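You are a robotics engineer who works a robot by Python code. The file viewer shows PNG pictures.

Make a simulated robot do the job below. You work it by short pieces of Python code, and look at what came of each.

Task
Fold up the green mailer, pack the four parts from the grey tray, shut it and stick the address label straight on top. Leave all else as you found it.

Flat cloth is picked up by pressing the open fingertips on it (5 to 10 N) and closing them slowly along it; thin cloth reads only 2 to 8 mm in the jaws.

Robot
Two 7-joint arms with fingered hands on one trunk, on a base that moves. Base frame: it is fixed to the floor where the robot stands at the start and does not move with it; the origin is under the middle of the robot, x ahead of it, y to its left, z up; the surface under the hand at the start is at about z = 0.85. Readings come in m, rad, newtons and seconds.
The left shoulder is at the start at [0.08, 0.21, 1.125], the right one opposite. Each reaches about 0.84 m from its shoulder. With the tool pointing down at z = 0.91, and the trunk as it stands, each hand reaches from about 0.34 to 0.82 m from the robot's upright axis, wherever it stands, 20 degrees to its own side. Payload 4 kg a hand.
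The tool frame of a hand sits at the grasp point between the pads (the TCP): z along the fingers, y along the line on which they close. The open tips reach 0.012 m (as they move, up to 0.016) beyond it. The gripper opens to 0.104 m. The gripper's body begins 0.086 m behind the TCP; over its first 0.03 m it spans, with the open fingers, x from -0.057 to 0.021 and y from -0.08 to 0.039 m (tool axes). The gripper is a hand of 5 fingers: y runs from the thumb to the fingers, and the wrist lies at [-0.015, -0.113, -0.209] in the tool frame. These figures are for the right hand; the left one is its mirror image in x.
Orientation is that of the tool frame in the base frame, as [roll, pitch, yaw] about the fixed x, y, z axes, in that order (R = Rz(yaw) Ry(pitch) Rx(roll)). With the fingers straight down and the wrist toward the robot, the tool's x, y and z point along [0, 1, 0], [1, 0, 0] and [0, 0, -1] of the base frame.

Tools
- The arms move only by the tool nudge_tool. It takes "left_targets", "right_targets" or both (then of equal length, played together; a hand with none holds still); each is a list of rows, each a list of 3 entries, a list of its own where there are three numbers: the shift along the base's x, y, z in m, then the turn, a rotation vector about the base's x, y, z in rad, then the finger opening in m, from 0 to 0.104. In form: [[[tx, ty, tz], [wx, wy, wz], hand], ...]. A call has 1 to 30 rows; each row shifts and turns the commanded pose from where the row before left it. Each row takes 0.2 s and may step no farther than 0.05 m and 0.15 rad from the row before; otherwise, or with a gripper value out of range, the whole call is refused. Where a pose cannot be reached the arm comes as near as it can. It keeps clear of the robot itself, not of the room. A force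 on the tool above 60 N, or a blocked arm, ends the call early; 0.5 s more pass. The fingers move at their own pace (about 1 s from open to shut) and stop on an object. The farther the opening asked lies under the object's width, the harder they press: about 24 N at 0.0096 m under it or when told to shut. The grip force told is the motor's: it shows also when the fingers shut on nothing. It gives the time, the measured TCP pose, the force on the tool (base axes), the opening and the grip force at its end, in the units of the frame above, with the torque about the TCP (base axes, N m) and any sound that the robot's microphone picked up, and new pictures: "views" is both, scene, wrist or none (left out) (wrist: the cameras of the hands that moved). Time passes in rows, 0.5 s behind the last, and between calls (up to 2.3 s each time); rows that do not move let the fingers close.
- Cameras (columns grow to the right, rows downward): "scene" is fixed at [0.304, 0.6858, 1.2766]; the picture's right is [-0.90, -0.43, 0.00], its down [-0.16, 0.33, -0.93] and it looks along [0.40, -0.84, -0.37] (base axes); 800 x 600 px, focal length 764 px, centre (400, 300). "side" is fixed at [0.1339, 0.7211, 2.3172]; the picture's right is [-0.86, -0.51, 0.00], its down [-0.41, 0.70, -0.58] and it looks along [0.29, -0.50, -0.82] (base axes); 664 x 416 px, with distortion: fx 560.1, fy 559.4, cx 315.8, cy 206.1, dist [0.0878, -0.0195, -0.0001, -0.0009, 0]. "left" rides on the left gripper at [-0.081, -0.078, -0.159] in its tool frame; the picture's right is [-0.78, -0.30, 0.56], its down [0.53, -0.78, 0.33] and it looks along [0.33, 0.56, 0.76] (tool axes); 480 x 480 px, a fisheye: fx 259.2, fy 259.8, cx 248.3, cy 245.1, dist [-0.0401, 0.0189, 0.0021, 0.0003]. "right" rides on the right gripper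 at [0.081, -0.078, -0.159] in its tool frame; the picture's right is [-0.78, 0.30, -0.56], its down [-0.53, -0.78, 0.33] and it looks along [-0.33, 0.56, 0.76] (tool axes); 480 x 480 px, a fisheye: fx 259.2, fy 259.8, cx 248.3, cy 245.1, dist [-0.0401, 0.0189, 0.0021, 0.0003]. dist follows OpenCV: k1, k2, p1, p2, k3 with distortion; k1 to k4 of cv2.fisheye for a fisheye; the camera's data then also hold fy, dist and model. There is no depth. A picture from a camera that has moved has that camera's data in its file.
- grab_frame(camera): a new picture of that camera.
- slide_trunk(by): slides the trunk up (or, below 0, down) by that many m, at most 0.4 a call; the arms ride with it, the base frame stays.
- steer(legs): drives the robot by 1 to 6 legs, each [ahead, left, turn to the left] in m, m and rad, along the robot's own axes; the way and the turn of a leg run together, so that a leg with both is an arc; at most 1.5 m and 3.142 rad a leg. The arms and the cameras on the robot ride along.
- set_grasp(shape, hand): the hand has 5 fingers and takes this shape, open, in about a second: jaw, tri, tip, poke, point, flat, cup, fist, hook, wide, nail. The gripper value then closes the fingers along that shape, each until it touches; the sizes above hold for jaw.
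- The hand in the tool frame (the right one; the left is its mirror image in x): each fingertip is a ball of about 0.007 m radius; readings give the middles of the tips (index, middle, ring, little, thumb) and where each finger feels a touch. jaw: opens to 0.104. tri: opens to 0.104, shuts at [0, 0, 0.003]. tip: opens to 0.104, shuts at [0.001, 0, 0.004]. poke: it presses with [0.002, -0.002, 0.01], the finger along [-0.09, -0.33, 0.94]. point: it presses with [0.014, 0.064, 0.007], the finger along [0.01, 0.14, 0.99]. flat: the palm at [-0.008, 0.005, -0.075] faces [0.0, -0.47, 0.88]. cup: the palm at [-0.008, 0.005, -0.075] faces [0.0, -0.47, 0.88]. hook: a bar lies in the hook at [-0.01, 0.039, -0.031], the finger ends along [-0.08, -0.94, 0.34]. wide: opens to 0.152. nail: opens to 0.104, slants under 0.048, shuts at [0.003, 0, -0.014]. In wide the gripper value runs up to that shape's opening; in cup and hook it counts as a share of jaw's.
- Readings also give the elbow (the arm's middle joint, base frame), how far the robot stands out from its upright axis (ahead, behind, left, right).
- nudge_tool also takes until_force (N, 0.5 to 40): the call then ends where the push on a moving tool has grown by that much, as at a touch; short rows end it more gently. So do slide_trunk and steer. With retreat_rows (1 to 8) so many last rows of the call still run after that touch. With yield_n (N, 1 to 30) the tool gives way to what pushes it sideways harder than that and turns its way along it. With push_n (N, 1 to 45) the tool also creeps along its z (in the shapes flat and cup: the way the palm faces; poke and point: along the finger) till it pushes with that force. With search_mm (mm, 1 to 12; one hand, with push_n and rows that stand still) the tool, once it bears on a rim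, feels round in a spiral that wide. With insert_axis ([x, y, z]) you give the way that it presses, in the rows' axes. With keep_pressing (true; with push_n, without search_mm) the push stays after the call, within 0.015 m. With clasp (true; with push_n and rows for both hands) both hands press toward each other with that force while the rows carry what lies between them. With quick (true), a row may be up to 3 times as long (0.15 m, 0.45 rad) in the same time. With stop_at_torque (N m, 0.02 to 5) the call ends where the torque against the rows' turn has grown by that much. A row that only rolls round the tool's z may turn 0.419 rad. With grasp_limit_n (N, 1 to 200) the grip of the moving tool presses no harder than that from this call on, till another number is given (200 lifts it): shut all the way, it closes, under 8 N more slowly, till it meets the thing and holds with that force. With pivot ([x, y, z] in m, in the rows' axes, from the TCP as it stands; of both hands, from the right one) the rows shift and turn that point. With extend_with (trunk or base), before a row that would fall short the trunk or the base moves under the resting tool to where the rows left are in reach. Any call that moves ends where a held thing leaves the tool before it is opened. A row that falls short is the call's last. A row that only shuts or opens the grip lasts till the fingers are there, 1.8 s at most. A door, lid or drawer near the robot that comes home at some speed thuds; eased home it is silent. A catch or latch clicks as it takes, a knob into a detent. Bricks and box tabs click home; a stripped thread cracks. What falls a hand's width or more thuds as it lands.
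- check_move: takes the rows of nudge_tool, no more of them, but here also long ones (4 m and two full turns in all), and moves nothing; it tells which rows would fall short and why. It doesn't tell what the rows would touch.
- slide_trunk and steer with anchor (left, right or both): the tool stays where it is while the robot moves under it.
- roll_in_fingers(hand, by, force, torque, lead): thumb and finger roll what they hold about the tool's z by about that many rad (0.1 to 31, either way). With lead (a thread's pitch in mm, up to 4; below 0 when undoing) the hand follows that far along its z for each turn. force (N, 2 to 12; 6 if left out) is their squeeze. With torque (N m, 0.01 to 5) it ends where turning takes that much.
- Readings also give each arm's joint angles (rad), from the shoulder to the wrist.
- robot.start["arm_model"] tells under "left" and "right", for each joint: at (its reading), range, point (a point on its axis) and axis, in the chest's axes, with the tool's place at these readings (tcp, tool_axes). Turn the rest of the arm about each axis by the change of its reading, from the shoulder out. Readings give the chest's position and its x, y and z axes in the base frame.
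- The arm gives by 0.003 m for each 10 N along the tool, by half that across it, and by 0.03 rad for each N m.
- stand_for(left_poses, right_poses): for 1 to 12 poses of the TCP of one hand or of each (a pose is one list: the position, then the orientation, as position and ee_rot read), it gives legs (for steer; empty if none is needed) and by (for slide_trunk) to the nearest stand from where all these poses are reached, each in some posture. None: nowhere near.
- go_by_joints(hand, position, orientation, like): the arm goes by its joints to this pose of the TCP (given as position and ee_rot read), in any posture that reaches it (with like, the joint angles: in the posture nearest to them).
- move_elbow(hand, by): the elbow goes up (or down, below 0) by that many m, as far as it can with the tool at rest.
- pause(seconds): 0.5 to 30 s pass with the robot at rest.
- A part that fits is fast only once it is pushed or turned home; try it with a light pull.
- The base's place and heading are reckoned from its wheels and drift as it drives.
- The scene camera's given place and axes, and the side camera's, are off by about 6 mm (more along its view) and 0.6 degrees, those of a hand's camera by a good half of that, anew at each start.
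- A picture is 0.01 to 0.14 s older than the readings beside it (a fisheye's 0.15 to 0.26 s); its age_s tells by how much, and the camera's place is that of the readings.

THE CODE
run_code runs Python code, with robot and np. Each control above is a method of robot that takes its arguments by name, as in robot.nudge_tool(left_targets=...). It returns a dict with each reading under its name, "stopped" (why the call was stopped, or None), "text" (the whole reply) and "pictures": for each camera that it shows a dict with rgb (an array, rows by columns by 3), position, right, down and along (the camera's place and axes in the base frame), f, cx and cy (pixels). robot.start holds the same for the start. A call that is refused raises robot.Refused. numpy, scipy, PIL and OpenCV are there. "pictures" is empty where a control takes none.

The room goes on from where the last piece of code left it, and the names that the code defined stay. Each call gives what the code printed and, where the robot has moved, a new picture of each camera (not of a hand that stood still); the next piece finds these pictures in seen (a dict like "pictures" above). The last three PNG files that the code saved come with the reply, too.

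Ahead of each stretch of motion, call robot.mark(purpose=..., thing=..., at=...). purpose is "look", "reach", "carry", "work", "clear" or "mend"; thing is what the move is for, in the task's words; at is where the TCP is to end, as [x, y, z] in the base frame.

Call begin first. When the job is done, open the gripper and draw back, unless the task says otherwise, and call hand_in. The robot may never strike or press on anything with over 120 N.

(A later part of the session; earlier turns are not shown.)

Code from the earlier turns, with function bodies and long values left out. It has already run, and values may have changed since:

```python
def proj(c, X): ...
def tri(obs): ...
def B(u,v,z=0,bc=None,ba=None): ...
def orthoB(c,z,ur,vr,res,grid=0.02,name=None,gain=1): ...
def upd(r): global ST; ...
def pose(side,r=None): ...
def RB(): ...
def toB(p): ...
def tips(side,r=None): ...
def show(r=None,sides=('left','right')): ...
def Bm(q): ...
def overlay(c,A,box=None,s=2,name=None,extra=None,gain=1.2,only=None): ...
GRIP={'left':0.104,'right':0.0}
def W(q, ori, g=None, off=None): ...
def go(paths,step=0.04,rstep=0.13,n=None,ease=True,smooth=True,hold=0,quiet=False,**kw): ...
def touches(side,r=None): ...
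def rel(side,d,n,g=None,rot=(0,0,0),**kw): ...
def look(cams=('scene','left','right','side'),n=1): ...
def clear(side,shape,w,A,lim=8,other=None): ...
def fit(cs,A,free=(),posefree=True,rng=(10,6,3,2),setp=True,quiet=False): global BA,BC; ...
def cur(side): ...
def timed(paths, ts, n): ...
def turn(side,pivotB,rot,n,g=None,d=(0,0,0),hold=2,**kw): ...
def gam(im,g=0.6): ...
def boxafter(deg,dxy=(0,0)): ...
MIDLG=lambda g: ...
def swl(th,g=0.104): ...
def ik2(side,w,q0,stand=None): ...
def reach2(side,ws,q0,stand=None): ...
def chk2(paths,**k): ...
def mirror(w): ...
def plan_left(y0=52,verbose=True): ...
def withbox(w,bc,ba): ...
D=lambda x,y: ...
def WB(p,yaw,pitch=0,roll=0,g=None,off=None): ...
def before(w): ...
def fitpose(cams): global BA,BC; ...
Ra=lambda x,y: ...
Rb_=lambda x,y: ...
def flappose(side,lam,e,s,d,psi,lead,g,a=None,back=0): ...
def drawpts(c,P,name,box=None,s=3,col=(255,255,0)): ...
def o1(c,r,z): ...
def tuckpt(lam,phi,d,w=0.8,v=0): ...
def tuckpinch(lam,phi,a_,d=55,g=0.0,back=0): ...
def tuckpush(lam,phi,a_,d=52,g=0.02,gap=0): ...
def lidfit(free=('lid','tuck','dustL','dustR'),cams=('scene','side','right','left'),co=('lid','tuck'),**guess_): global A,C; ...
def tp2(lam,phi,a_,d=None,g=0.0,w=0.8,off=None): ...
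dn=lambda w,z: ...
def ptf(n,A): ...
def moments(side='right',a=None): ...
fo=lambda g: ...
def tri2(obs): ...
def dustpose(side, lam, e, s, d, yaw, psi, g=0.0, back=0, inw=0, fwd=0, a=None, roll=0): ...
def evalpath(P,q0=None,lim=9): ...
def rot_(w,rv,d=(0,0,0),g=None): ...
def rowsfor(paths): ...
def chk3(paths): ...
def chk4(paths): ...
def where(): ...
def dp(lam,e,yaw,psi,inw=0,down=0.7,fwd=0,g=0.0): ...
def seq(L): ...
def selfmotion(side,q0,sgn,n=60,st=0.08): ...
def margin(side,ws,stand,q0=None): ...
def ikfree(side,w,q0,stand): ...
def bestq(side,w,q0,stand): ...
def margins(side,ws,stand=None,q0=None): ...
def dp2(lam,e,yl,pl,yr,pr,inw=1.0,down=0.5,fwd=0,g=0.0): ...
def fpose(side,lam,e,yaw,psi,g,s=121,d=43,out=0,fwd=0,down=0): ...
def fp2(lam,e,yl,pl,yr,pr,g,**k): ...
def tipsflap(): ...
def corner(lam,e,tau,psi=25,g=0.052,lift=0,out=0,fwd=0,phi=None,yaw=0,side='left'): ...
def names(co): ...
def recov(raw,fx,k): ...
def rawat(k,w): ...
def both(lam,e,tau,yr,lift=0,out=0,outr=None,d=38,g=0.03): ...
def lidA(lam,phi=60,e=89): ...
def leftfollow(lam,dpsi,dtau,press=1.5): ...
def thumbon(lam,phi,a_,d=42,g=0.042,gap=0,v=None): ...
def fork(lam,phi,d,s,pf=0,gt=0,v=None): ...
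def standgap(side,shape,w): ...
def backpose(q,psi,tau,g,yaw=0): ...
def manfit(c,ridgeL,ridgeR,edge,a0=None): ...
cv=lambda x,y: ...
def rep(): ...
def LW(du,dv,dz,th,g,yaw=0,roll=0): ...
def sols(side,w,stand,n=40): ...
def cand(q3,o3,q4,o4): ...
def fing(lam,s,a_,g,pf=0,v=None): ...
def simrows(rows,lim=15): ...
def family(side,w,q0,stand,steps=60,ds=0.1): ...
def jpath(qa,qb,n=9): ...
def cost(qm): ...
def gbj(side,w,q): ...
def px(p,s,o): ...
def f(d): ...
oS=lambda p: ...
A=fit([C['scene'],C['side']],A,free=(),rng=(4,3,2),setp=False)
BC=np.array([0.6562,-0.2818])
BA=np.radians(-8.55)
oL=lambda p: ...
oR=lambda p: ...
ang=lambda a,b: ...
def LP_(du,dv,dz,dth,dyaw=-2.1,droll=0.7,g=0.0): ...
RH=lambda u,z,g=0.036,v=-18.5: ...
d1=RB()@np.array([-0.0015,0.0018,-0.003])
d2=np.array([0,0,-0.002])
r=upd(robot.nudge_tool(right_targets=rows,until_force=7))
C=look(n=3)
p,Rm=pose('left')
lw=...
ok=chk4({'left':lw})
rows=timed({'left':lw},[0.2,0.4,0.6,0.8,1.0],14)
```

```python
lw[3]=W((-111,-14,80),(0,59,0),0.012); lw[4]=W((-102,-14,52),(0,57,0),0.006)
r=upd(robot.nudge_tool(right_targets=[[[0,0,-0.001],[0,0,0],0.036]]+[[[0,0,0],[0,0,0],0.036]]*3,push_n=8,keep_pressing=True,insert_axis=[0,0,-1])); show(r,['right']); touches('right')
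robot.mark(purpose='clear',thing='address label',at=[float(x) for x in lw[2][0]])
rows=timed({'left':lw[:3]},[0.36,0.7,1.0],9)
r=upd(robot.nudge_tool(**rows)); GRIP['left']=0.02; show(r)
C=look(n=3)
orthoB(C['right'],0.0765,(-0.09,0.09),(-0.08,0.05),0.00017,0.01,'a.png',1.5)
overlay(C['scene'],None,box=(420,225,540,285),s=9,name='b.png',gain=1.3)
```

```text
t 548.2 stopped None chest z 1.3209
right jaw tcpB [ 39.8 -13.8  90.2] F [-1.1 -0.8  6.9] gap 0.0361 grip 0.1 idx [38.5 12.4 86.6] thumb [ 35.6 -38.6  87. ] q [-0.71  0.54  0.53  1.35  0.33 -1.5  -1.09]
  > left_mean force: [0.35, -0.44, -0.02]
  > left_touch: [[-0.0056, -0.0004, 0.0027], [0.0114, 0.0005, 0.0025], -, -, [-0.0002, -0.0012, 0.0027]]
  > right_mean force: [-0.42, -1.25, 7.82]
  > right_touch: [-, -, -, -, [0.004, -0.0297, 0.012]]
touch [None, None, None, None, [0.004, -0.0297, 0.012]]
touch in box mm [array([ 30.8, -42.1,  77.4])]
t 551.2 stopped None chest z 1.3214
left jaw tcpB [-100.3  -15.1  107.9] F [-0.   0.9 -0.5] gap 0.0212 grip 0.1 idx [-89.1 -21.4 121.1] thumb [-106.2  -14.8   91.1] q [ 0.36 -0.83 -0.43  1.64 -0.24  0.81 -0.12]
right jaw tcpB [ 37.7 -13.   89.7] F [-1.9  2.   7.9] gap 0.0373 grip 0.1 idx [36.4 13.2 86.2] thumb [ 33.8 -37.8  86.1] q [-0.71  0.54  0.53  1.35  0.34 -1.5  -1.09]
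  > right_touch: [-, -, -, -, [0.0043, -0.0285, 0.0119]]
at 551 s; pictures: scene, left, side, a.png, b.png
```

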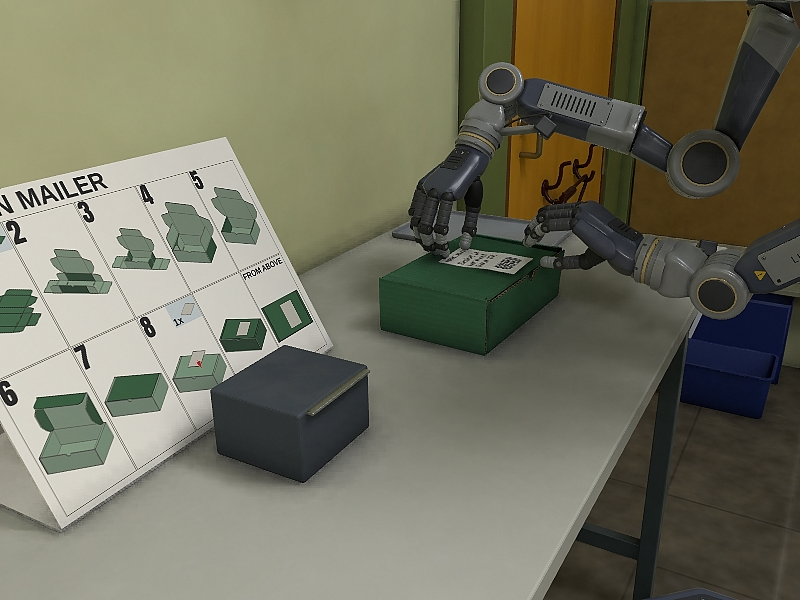

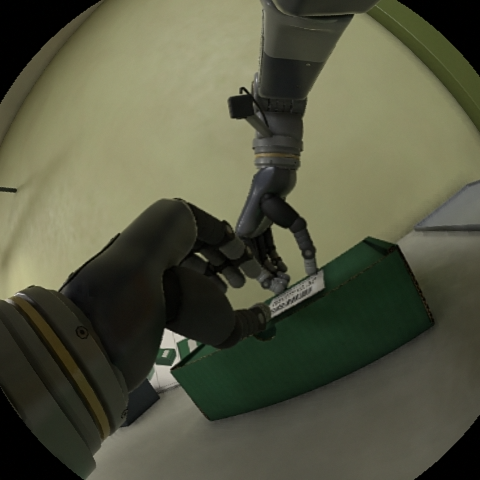

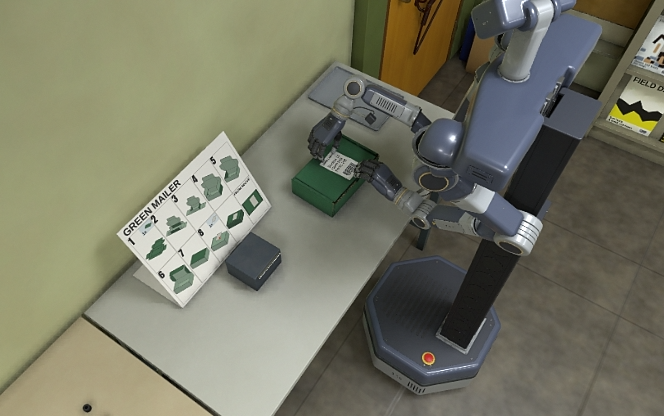

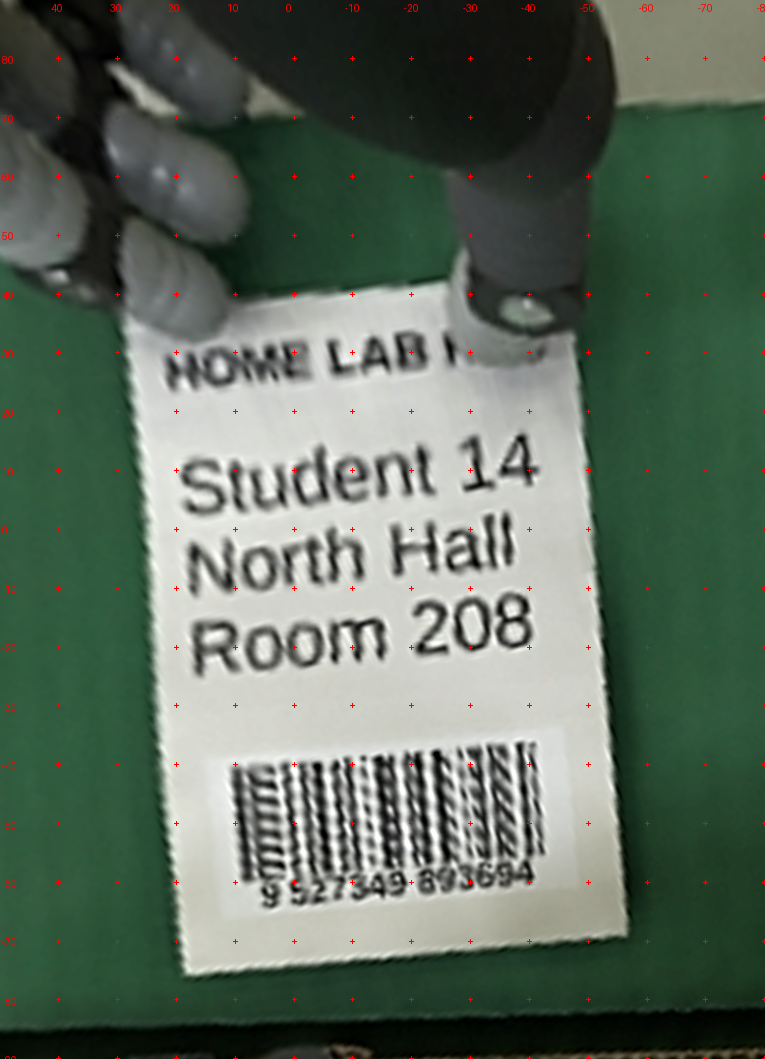

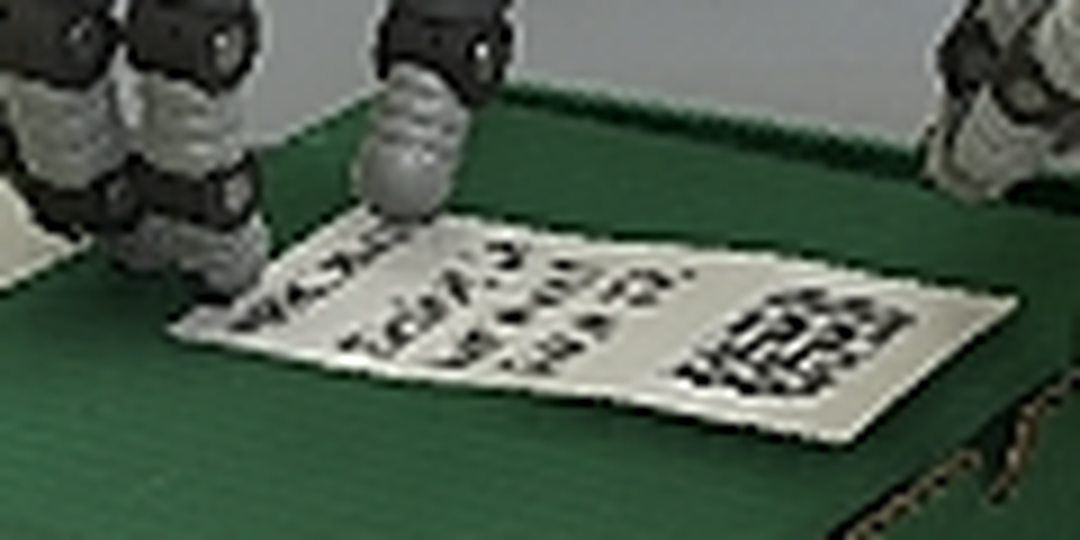

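```python
C=look(n=5)
BC=BC+(RB()@np.array([-0.006,0,0]))[:2]; BA=BA+np.radians(1.5)
A['front']=85; A['back']=92.5; A['lid']=88.3
A=fit([C['right'],C['left']],A,free=(),rng=(5,3,2))
orthoB(C['right'],0.0765,(-0.1,0.1),(-0.135,0.135),0.00025,0.02,'a.png',1.5)
overlay(C['left'],None,box=(240,240,350,340),s=9,name='b.png',gain=1.6)
overlay(C['scene'],None,box=(430,235,540,290),s=10,name='c.png',gain=1.5)
```

```text
fit n 280 med 0.73 centre [ 0.651  -0.2814] yaw -6.91 {}
at 551 s; pictures: a.png, b.png, c.png
```

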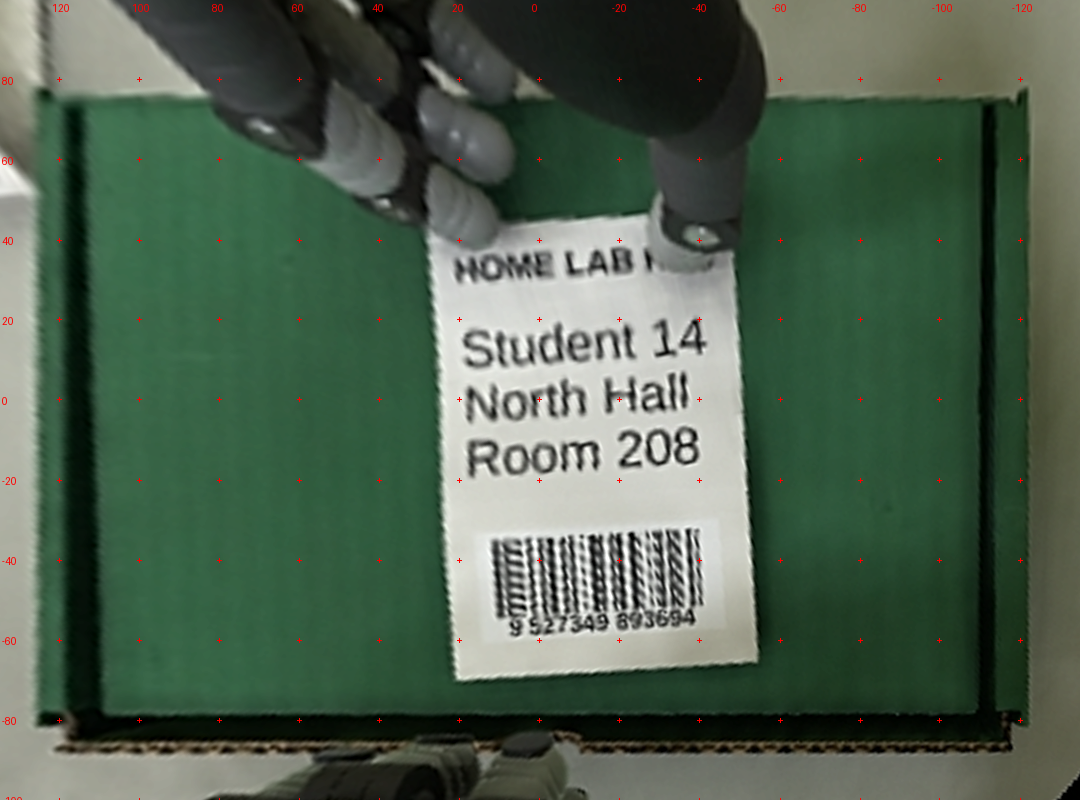

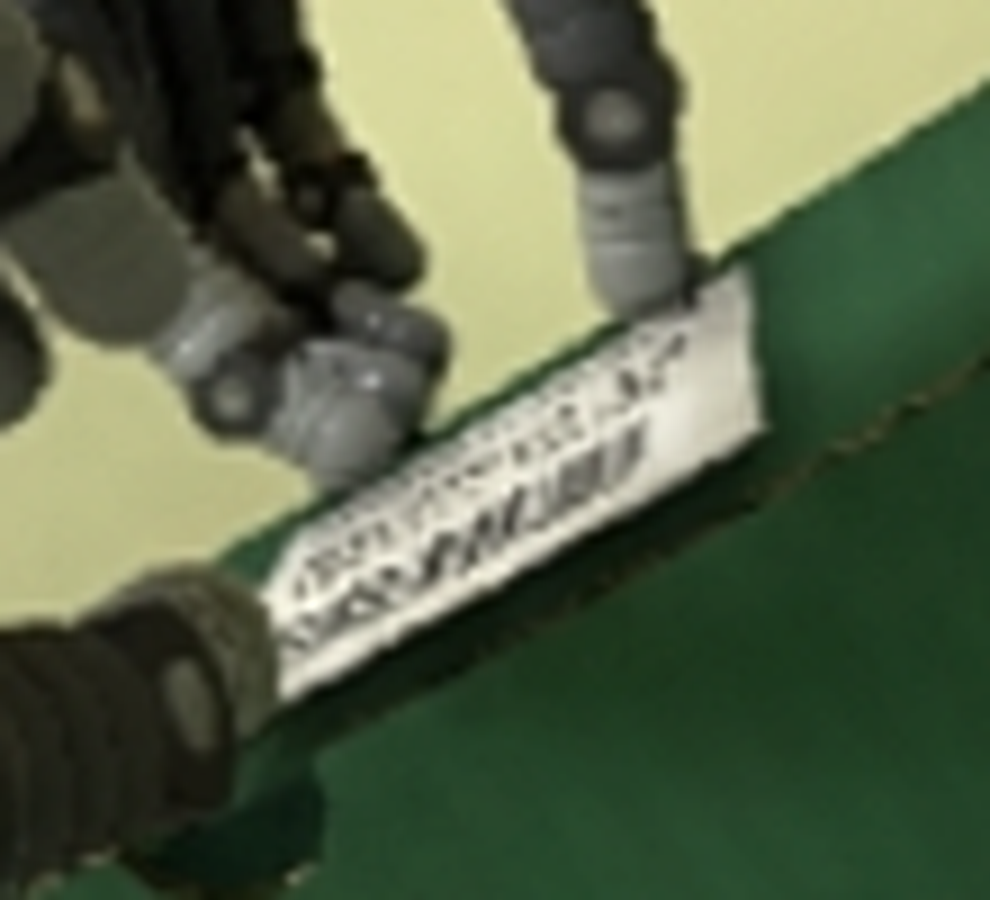

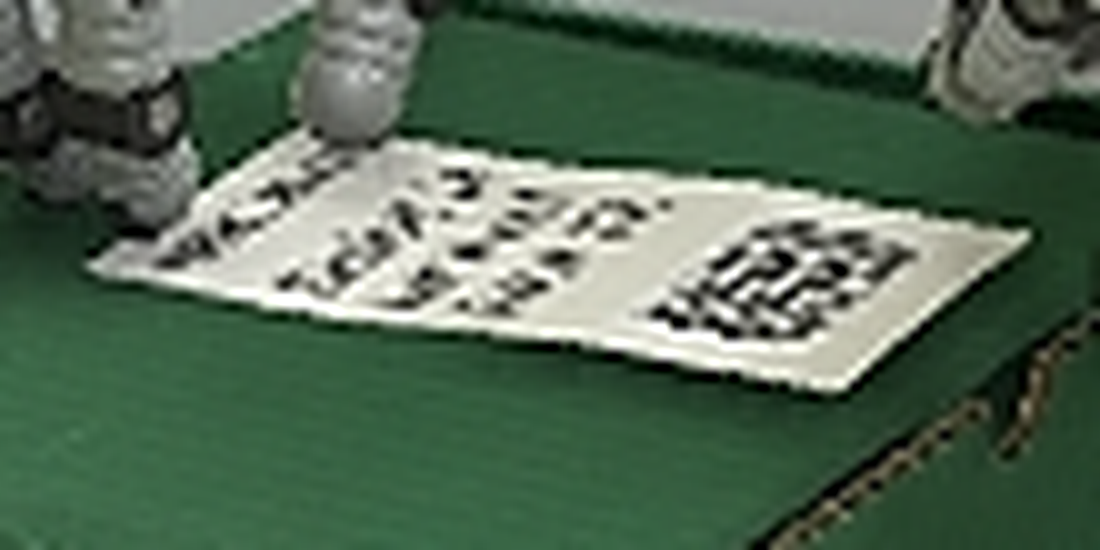

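```python
def fromortho(px_,z=0.0765,res=0.00025,u1=0.1,v1=0.135):
    return proj(C['right'],B(np.array(u1-px_[1]*res),np.array(v1-px_[0]*res),z))
for nm,pr,pl,ps in [('NR',(758,662),(766,428),(1034,233)),('NL',(456,681),None,(847,393)),('FL',(427,226),None,(84,267))]:
    a_=fromortho(pr); 
    if pl is not None:
        X,res=tri([(C['right'],*a_),(C['left'],*px(pl,9,(240,240)))]); print(nm,'R+L',np.round(toB(X)*1e3,1),res)
    cs=dict(C['scene']); cs['position']=cs['position']+np.array([-0.0046,-0.0005,0])
    X,res=tri([(C['right'],*a_),(cs,*px(ps,10,(430,235)))]); print(nm,'R+S',np.round(toB(X)*1e3,1),res)
print(np.round(toB(tips('right'))*1e3,1),np.round(toB(tips('left'))*1e3,1))
overlay(cs,A,box=(360,220,570,360),s=5,name='a.png',gain=1.5,only=('front','back','lid','sideL','sideR'))
overlay(C['left'],A,box=(160,220,450,430),s=3.7,name='b.png',gain=1.6,only=('front','back','lid','sideL','sideR'))
```

```text
NR R+L [-65.2 -56.5  76.6] [array([-0.5,  3.1]), array([-2.2,  1. ])]
NR R+S [-65.3 -54.5  76.8] [array([ 0.2, -0. ]), array([ 0.1, -0.1])]
NL R+S [-70.4  20.8  76.7] [array([-0.2, -0. ]), array([-0.1, -0.1])]
FL R+S [43.4 28.  77. ] [array([ 0.2, -0. ]), array([0.1, 0. ])]
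[[ 42.   12.4  86.2]
 [ 58.    8.6  86.5]
 [ 75.6   6.4  90. ]
 [ 89.9   4.  101.9]
 [ 37.8 -38.5  86.1]] [[ -84.5  -18.6  121.1]
 [ -83.2   -0.6  120.8]
 [ -86.1   14.5  123.8]
 [ -95.4   30.1  131.2]
 [-101.4  -11.5   91.1]]
at 551 s; pictures: a.png, b.png
```

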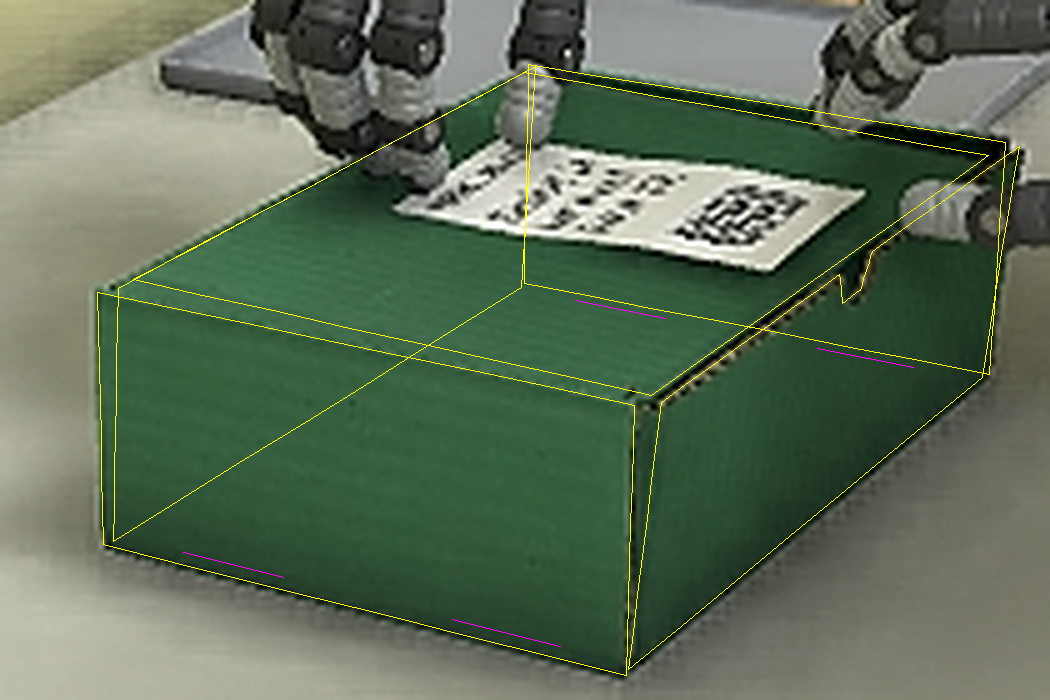

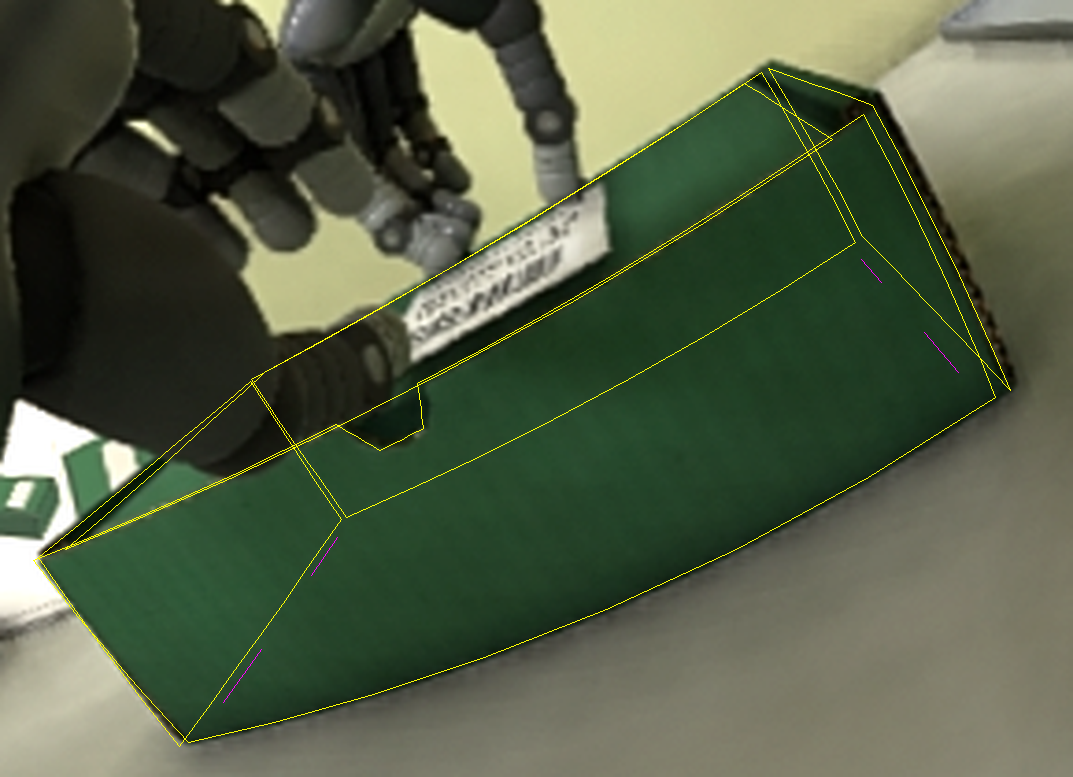

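```python
def TH(u,v,z,th=46,g=0.03): return W((u,v,z),(0,90-th,0),g,np.array([0,-g/2-0.0072,0.0032]))
ws=[TH(-88,-38,97,36,0.026),TH(-66,-62,96,44),TH(-56,-68,87)]
ok=chk4({'left':ws+[TH(-56,-52,82)]}); print(ok,margins('left',ws))
for w in ws: print(clear('left','jaw',w,A,14,('right','jaw',cur('right'))))
if ok==['every row is in reach']:
    robot.mark(purpose='mend',thing='address label',at=[float(x) for x in TH(-56,-54,83)[0]])
    r=go({'left':ws},n=8)
    r=rel('left',(0,0,-7),7,until_force=2)
    C=look(n=3)
    orthoB(C['right'],0.0765,(-0.1,0.1),(-0.135,0.135),0.00025,0.02,'a.png',1.5)
    overlay(C['scene'],None,box=(430,225,560,290),s=8,name='c.png',gain=1.5)
```

```text
['every row is in reach'] ([0.65, 0.8, 0.83], [-0.6, -0.3, -0.4, 1.7, 1.6, 0.9, -1.5])
front:th2 12;
lid:th2 13;
lid:th2 4; front:th1 12; tuck:th1 13; lid:th1 13; tuck:th2 13; other:mid1/th0 38;
t 554.9 stopped None chest z 1.3216
left jaw tcpB [-42.4 -66.7 105.2] F [ 0.   0.  -0.2] gap 0.0301 grip 0.1 idx [-24.1 -72.6 118.5] thumb [-56.  -65.8  87.3] q [ 0.46 -0.7  -0.82  1.73  0.68  0.39 -1.11]
  > right_touch: [-, -, -, -, [0.0045, -0.0282, 0.0121]]
t 557.0 stopped stopped in row 7 (left hand): the force on the tool changed by as much as was asked; the commanded pose now lies on the row's line, as far along as the tool got chest z 1.3216
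left jaw tcpB [-41.4 -67.6 100.3] F [0.4 0.2 2.2] gap 0.029 grip 0.0 idx [-23.1 -73.5 113.7] thumb [-55.4 -68.4  82.2] q [ 0.45 -0.69 -0.82  1.72  0.68  0.4  -1.09]
  > left_touch: [-, -, -, -, [-0.0047, -0.0253, 0.0117]]
  > right_touch: [-, -, -, -, [0.0038, -0.0293, 0.0119]]
touch [None, None, None, None, [-0.0047, -0.0253, 0.0117]]
touch in box mm [array([-51.3, -72.5,  74.3])]
at 557 s; pictures: scene, left, side, a.png, c.png
```

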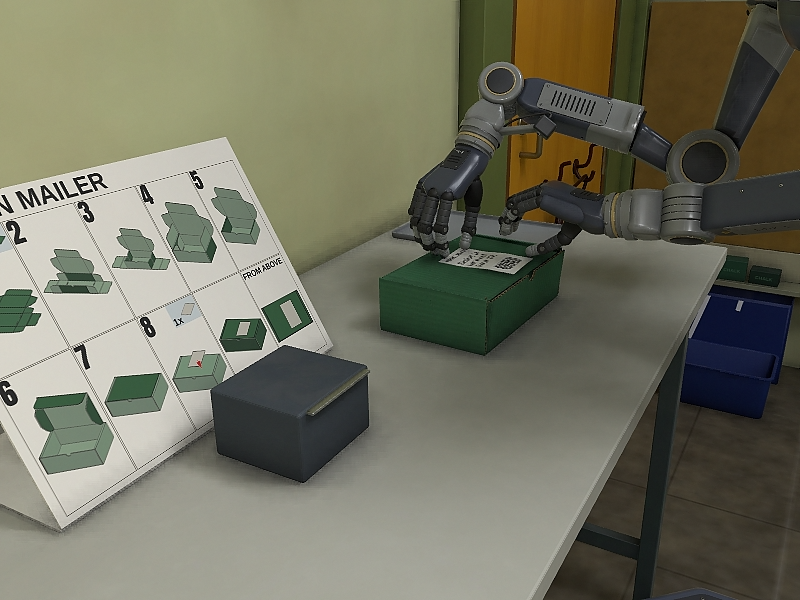

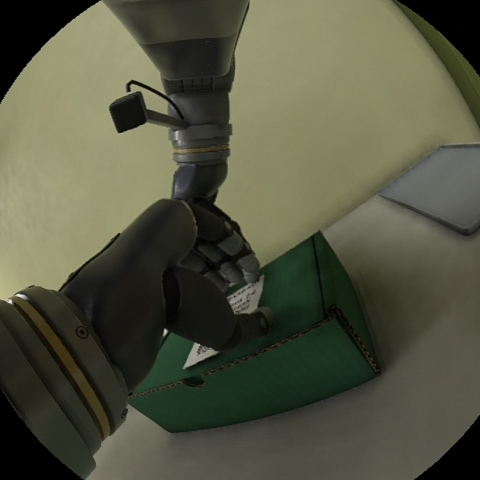

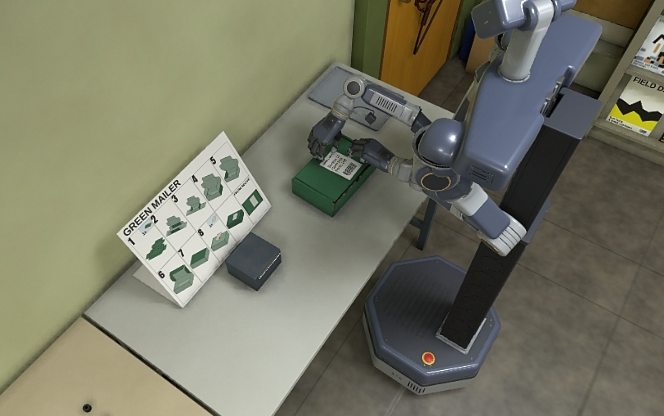

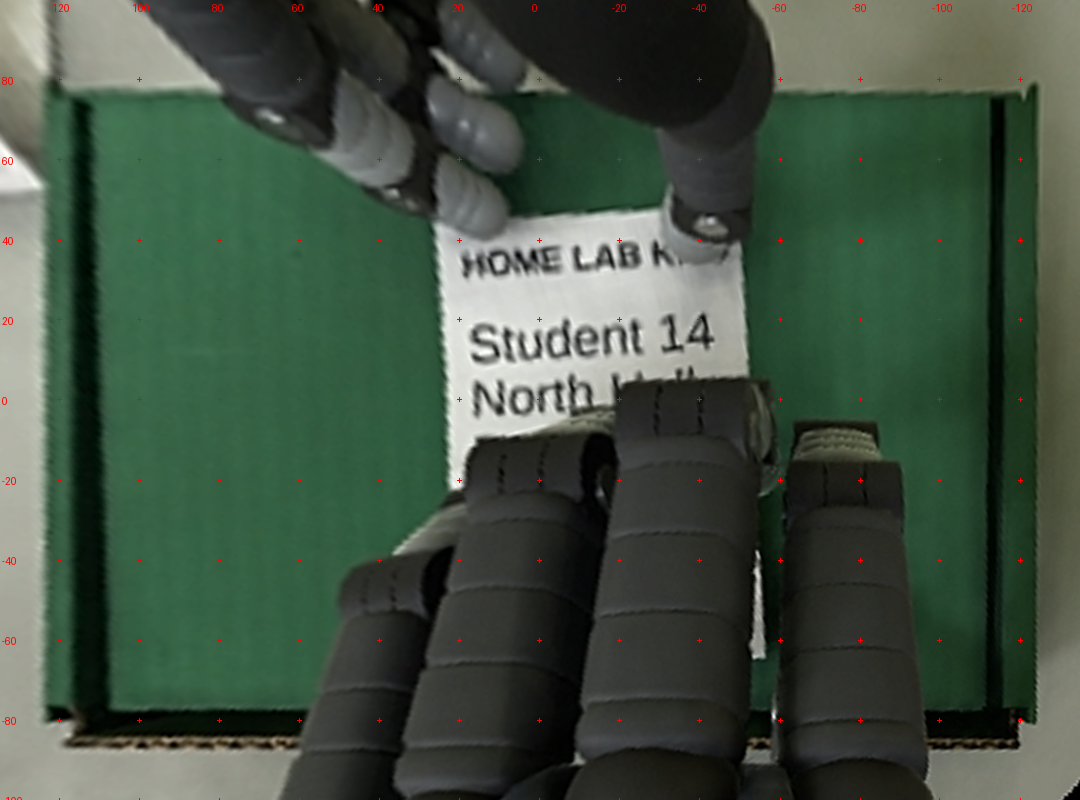

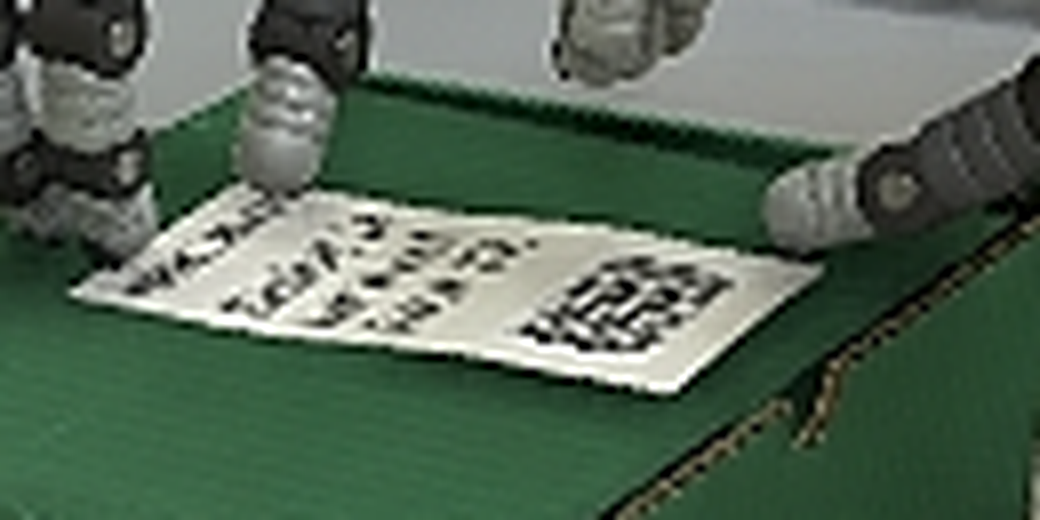

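```python
r=rel('left',(0,11.5,0.3),6)
C=look(n=3)
orthoB(C['right'],0.0765,(-0.1,0.1),(-0.135,0.135),0.00025,0.02,'a.png',1.5)
overlay(C['scene'],None,box=(430,225,560,290),s=8,name='c.png',gain=1.5)
```

```text
t 558.8 stopped None chest z 1.3216
left jaw tcpB [-42.1 -57.8 101.2] F [ 0.2 -2.9  4.4] gap 0.03 grip 0.1 idx [-23.8 -63.7 114.6] thumb [-54.8 -59.1  83.8] q [ 0.42 -0.68 -0.77  1.74  0.68  0.37 -1.07]
  > left_touch: [-, -, -, -, [-0.0019, -0.0258, 0.01]]
  > right_touch: [-, -, -, -, [0.0044, -0.0293, 0.012]]
touch [None, None, None, None, [-0.0019, -0.0258, 0.01]]
touch in box mm [array([-53.6, -60. ,  76.1])]
at 559 s; pictures: scene, left, side, a.png, c.png
```

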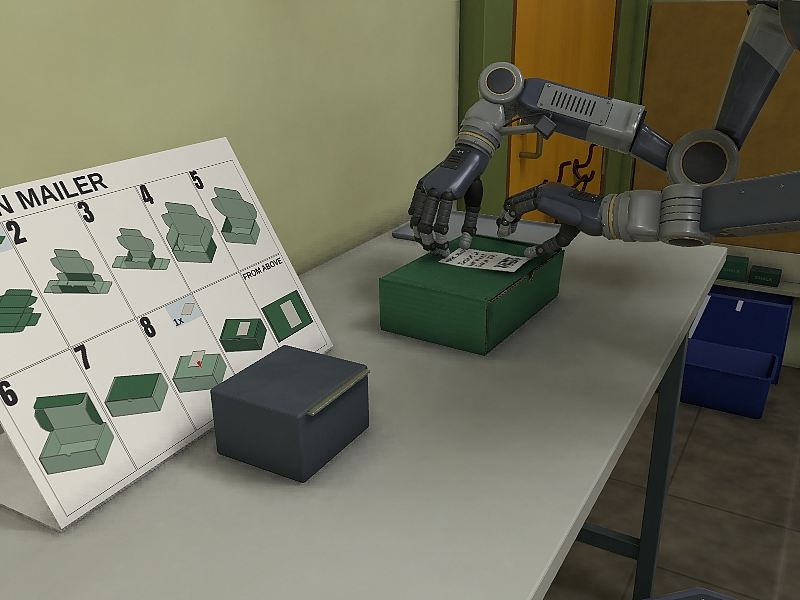

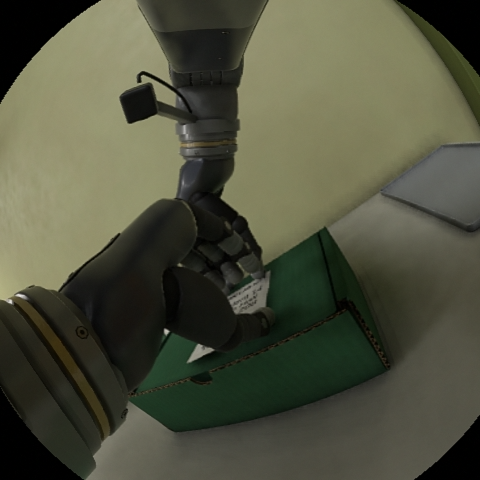

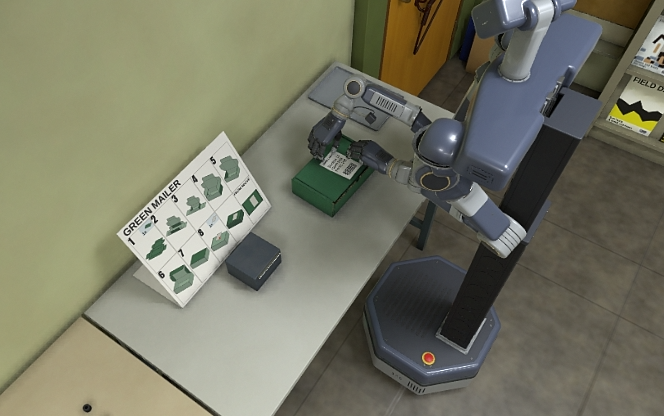

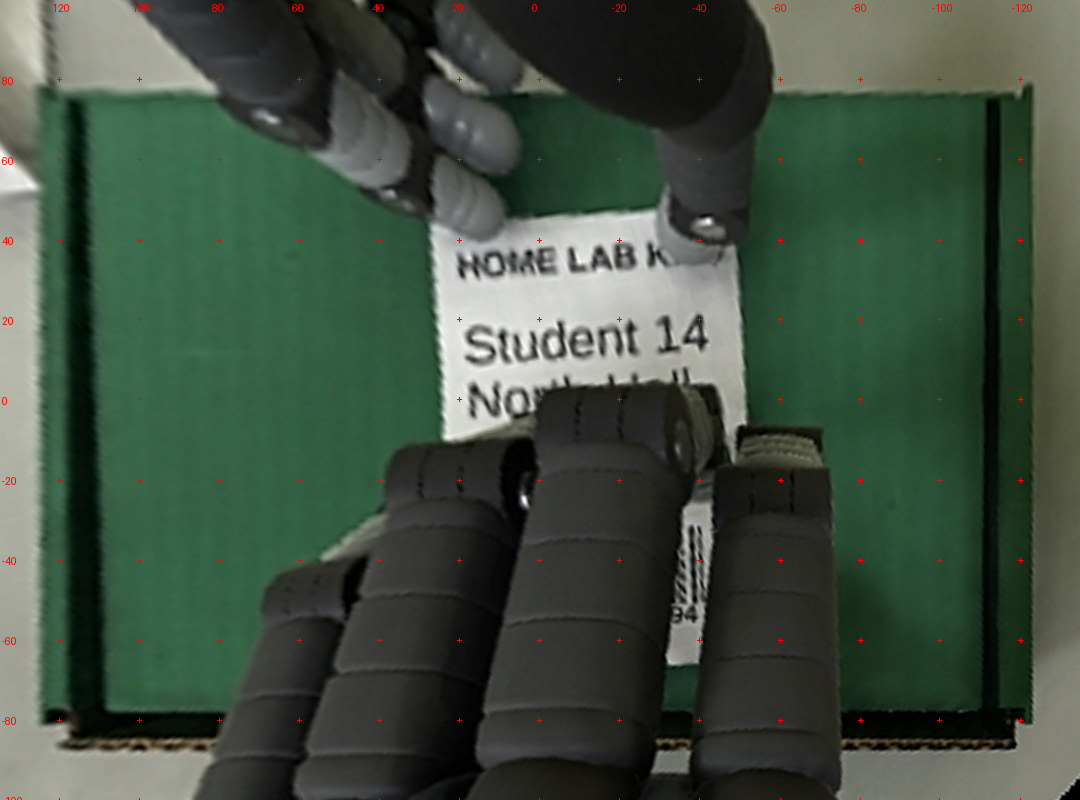

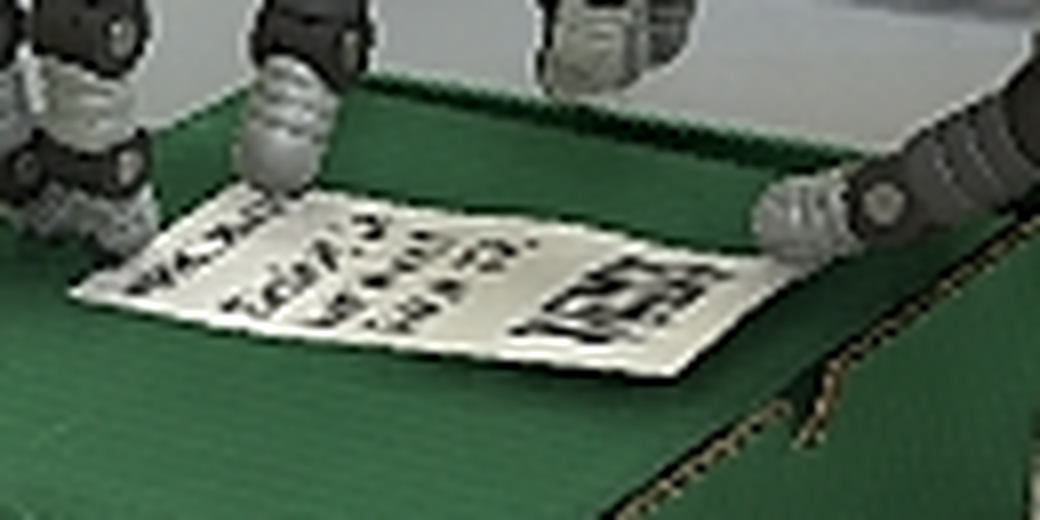

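```python
ws=[TH(-56,-58,96,46),TH(-62,0,101,44),TH(-58,62,98,44),TH(-56,76,86,44)]
ok=chk4({'left':ws}); print(ok,margins('left',ws))
for w in ws: print(clear('left','jaw',w,A,10,('right','jaw',cur('right'))))
def RS(u,v,g,z=88): return W((u,v,z),(80,0,0),g)
for u,v in ((10,-13),(-20,-15),(-57,-17)): print(u,clear('left','jaw',ws[-1],A,0,('right','jaw',RS(u,v,0.038))))
print(chk4({'right':[RS(10,-13,.038),RS(-57,-17,.038)]}))
print(np.round(RB().T@pose('right')[1],3))
```

```text
['every row is in reach'] ([0.78, 0.66, 0.52, 0.52], [-0.5, -0.6, 0.0, 1.9, 1.2, 0.5, -1.1])
other:mid1/th0 36;


lid:th2 3;
10 other:idx1/idx0 37;
-20 other:idx1/idx0 24;
-57 other:idx1/mid0 26;
['every row is in reach']
[[-0.979  0.202  0.011]
 [ 0.203  0.979  0.029]
 [-0.005  0.031 -1.   ]]
at 559 s; pictures: scene, side
```

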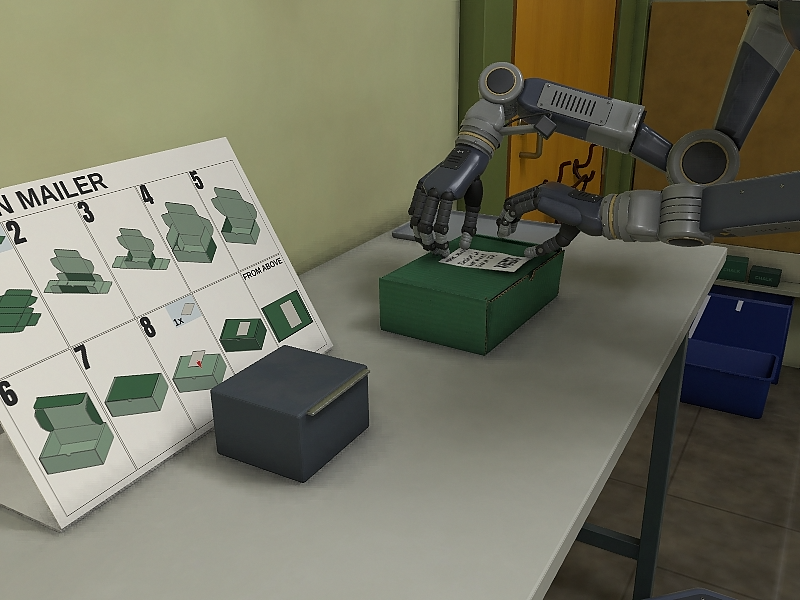

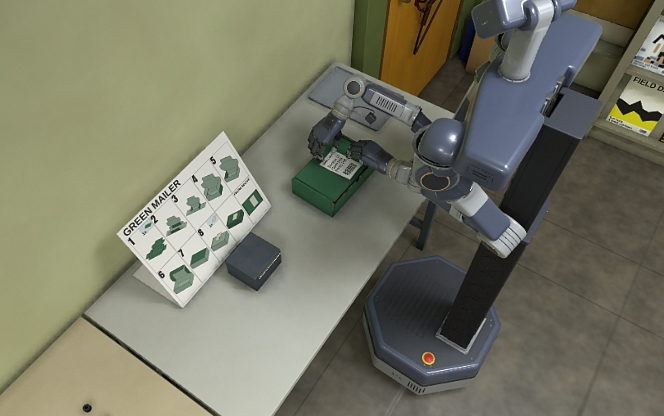

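```python
robot.mark(purpose='reach',thing='mailer lid',at=[float(x) for x in TH(-56,78,82,44)[0]])
ws=[TH(-56,-58,96,46),TH(-62,0,101,44),TH(-58,64,98,44),TH(-56,78,85,44)]
r=go({'left':ws},n=10)
robot.mark(purpose='work',thing='mailer lid',at=[float(x) for x in TH(-56,78,82,44)[0]])
r=upd(robot.nudge_tool(left_targets=[[[0,0,-0.0012],[0,0,0],0.03]]*2+[[[0,0,0],[0,0,0],0.03]]*3,push_n=10,keep_pressing=True,insert_axis=[0,0,-1])); show(r); touches('left')
C=look(n=3)
orthoB(C['right'],0.0765,(-0.1,0.1),(-0.135,0.135),0.00025,0.02,'a.png',1.5)
overlay(C['scene'],None,box=(430,225,560,310),s=8,name='c.png',gain=1.5)
overlay(C['left'],None,box=(220,230,420,380),s=5,name='b.png',gain=1.6)
```

```text
t 562.0 stopped None chest z 1.3222
left jaw tcpB [-45.3  78.2 102.6] F [ 0.3 -1.1  0.5] gap 0.0302 grip 0.0 idx [-27.3  72.1 116.4] thumb [-59.   78.7  83.3] q [-0.14 -0.66 -0.09  1.89  0.67  0.27 -0.69]
  > right_touch: [-, -, -, -, [0.004, -0.0294, 0.0124]]
t 563.5 stopped None chest z 1.3222
left jaw tcpB [-44.2  78.4  97.1] F [-1.9  0.4  9.3] gap 0.0309 grip 0.0 idx [-26.4  72.4 111. ] thumb [-54.9  78.3  83.1] q [-0.16 -0.65 -0.08  1.86  0.66  0.31 -0.66]
right jaw tcpB [ 43.5 -15.7  89.3] F [2.4 0.5 9. ] gap 0.0354 grip 0.0 idx [43.  10.5 85.7] thumb [ 37.9 -40.9  85.1] q [-0.71  0.54  0.53  1.34  0.34 -1.5  -1.09]
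  > left_mean force: [-2.62, 1.01, 7.7]
  > left_touch: [-, -, -, -, [-0.0041, -0.02, 0.0106]]
  > right_mean force: [1.63, 0.11, 7.32]
  > right_touch: [-, -, -, -, [0.0032, -0.0289, 0.0126]]
touch [None, None, None, None, [-0.0041, -0.02, 0.0106]]
touch in box mm [array([-50.4,  74.4,  75.3])]
at 564 s; pictures: scene, left, side, a.png, c.png, b.png
```

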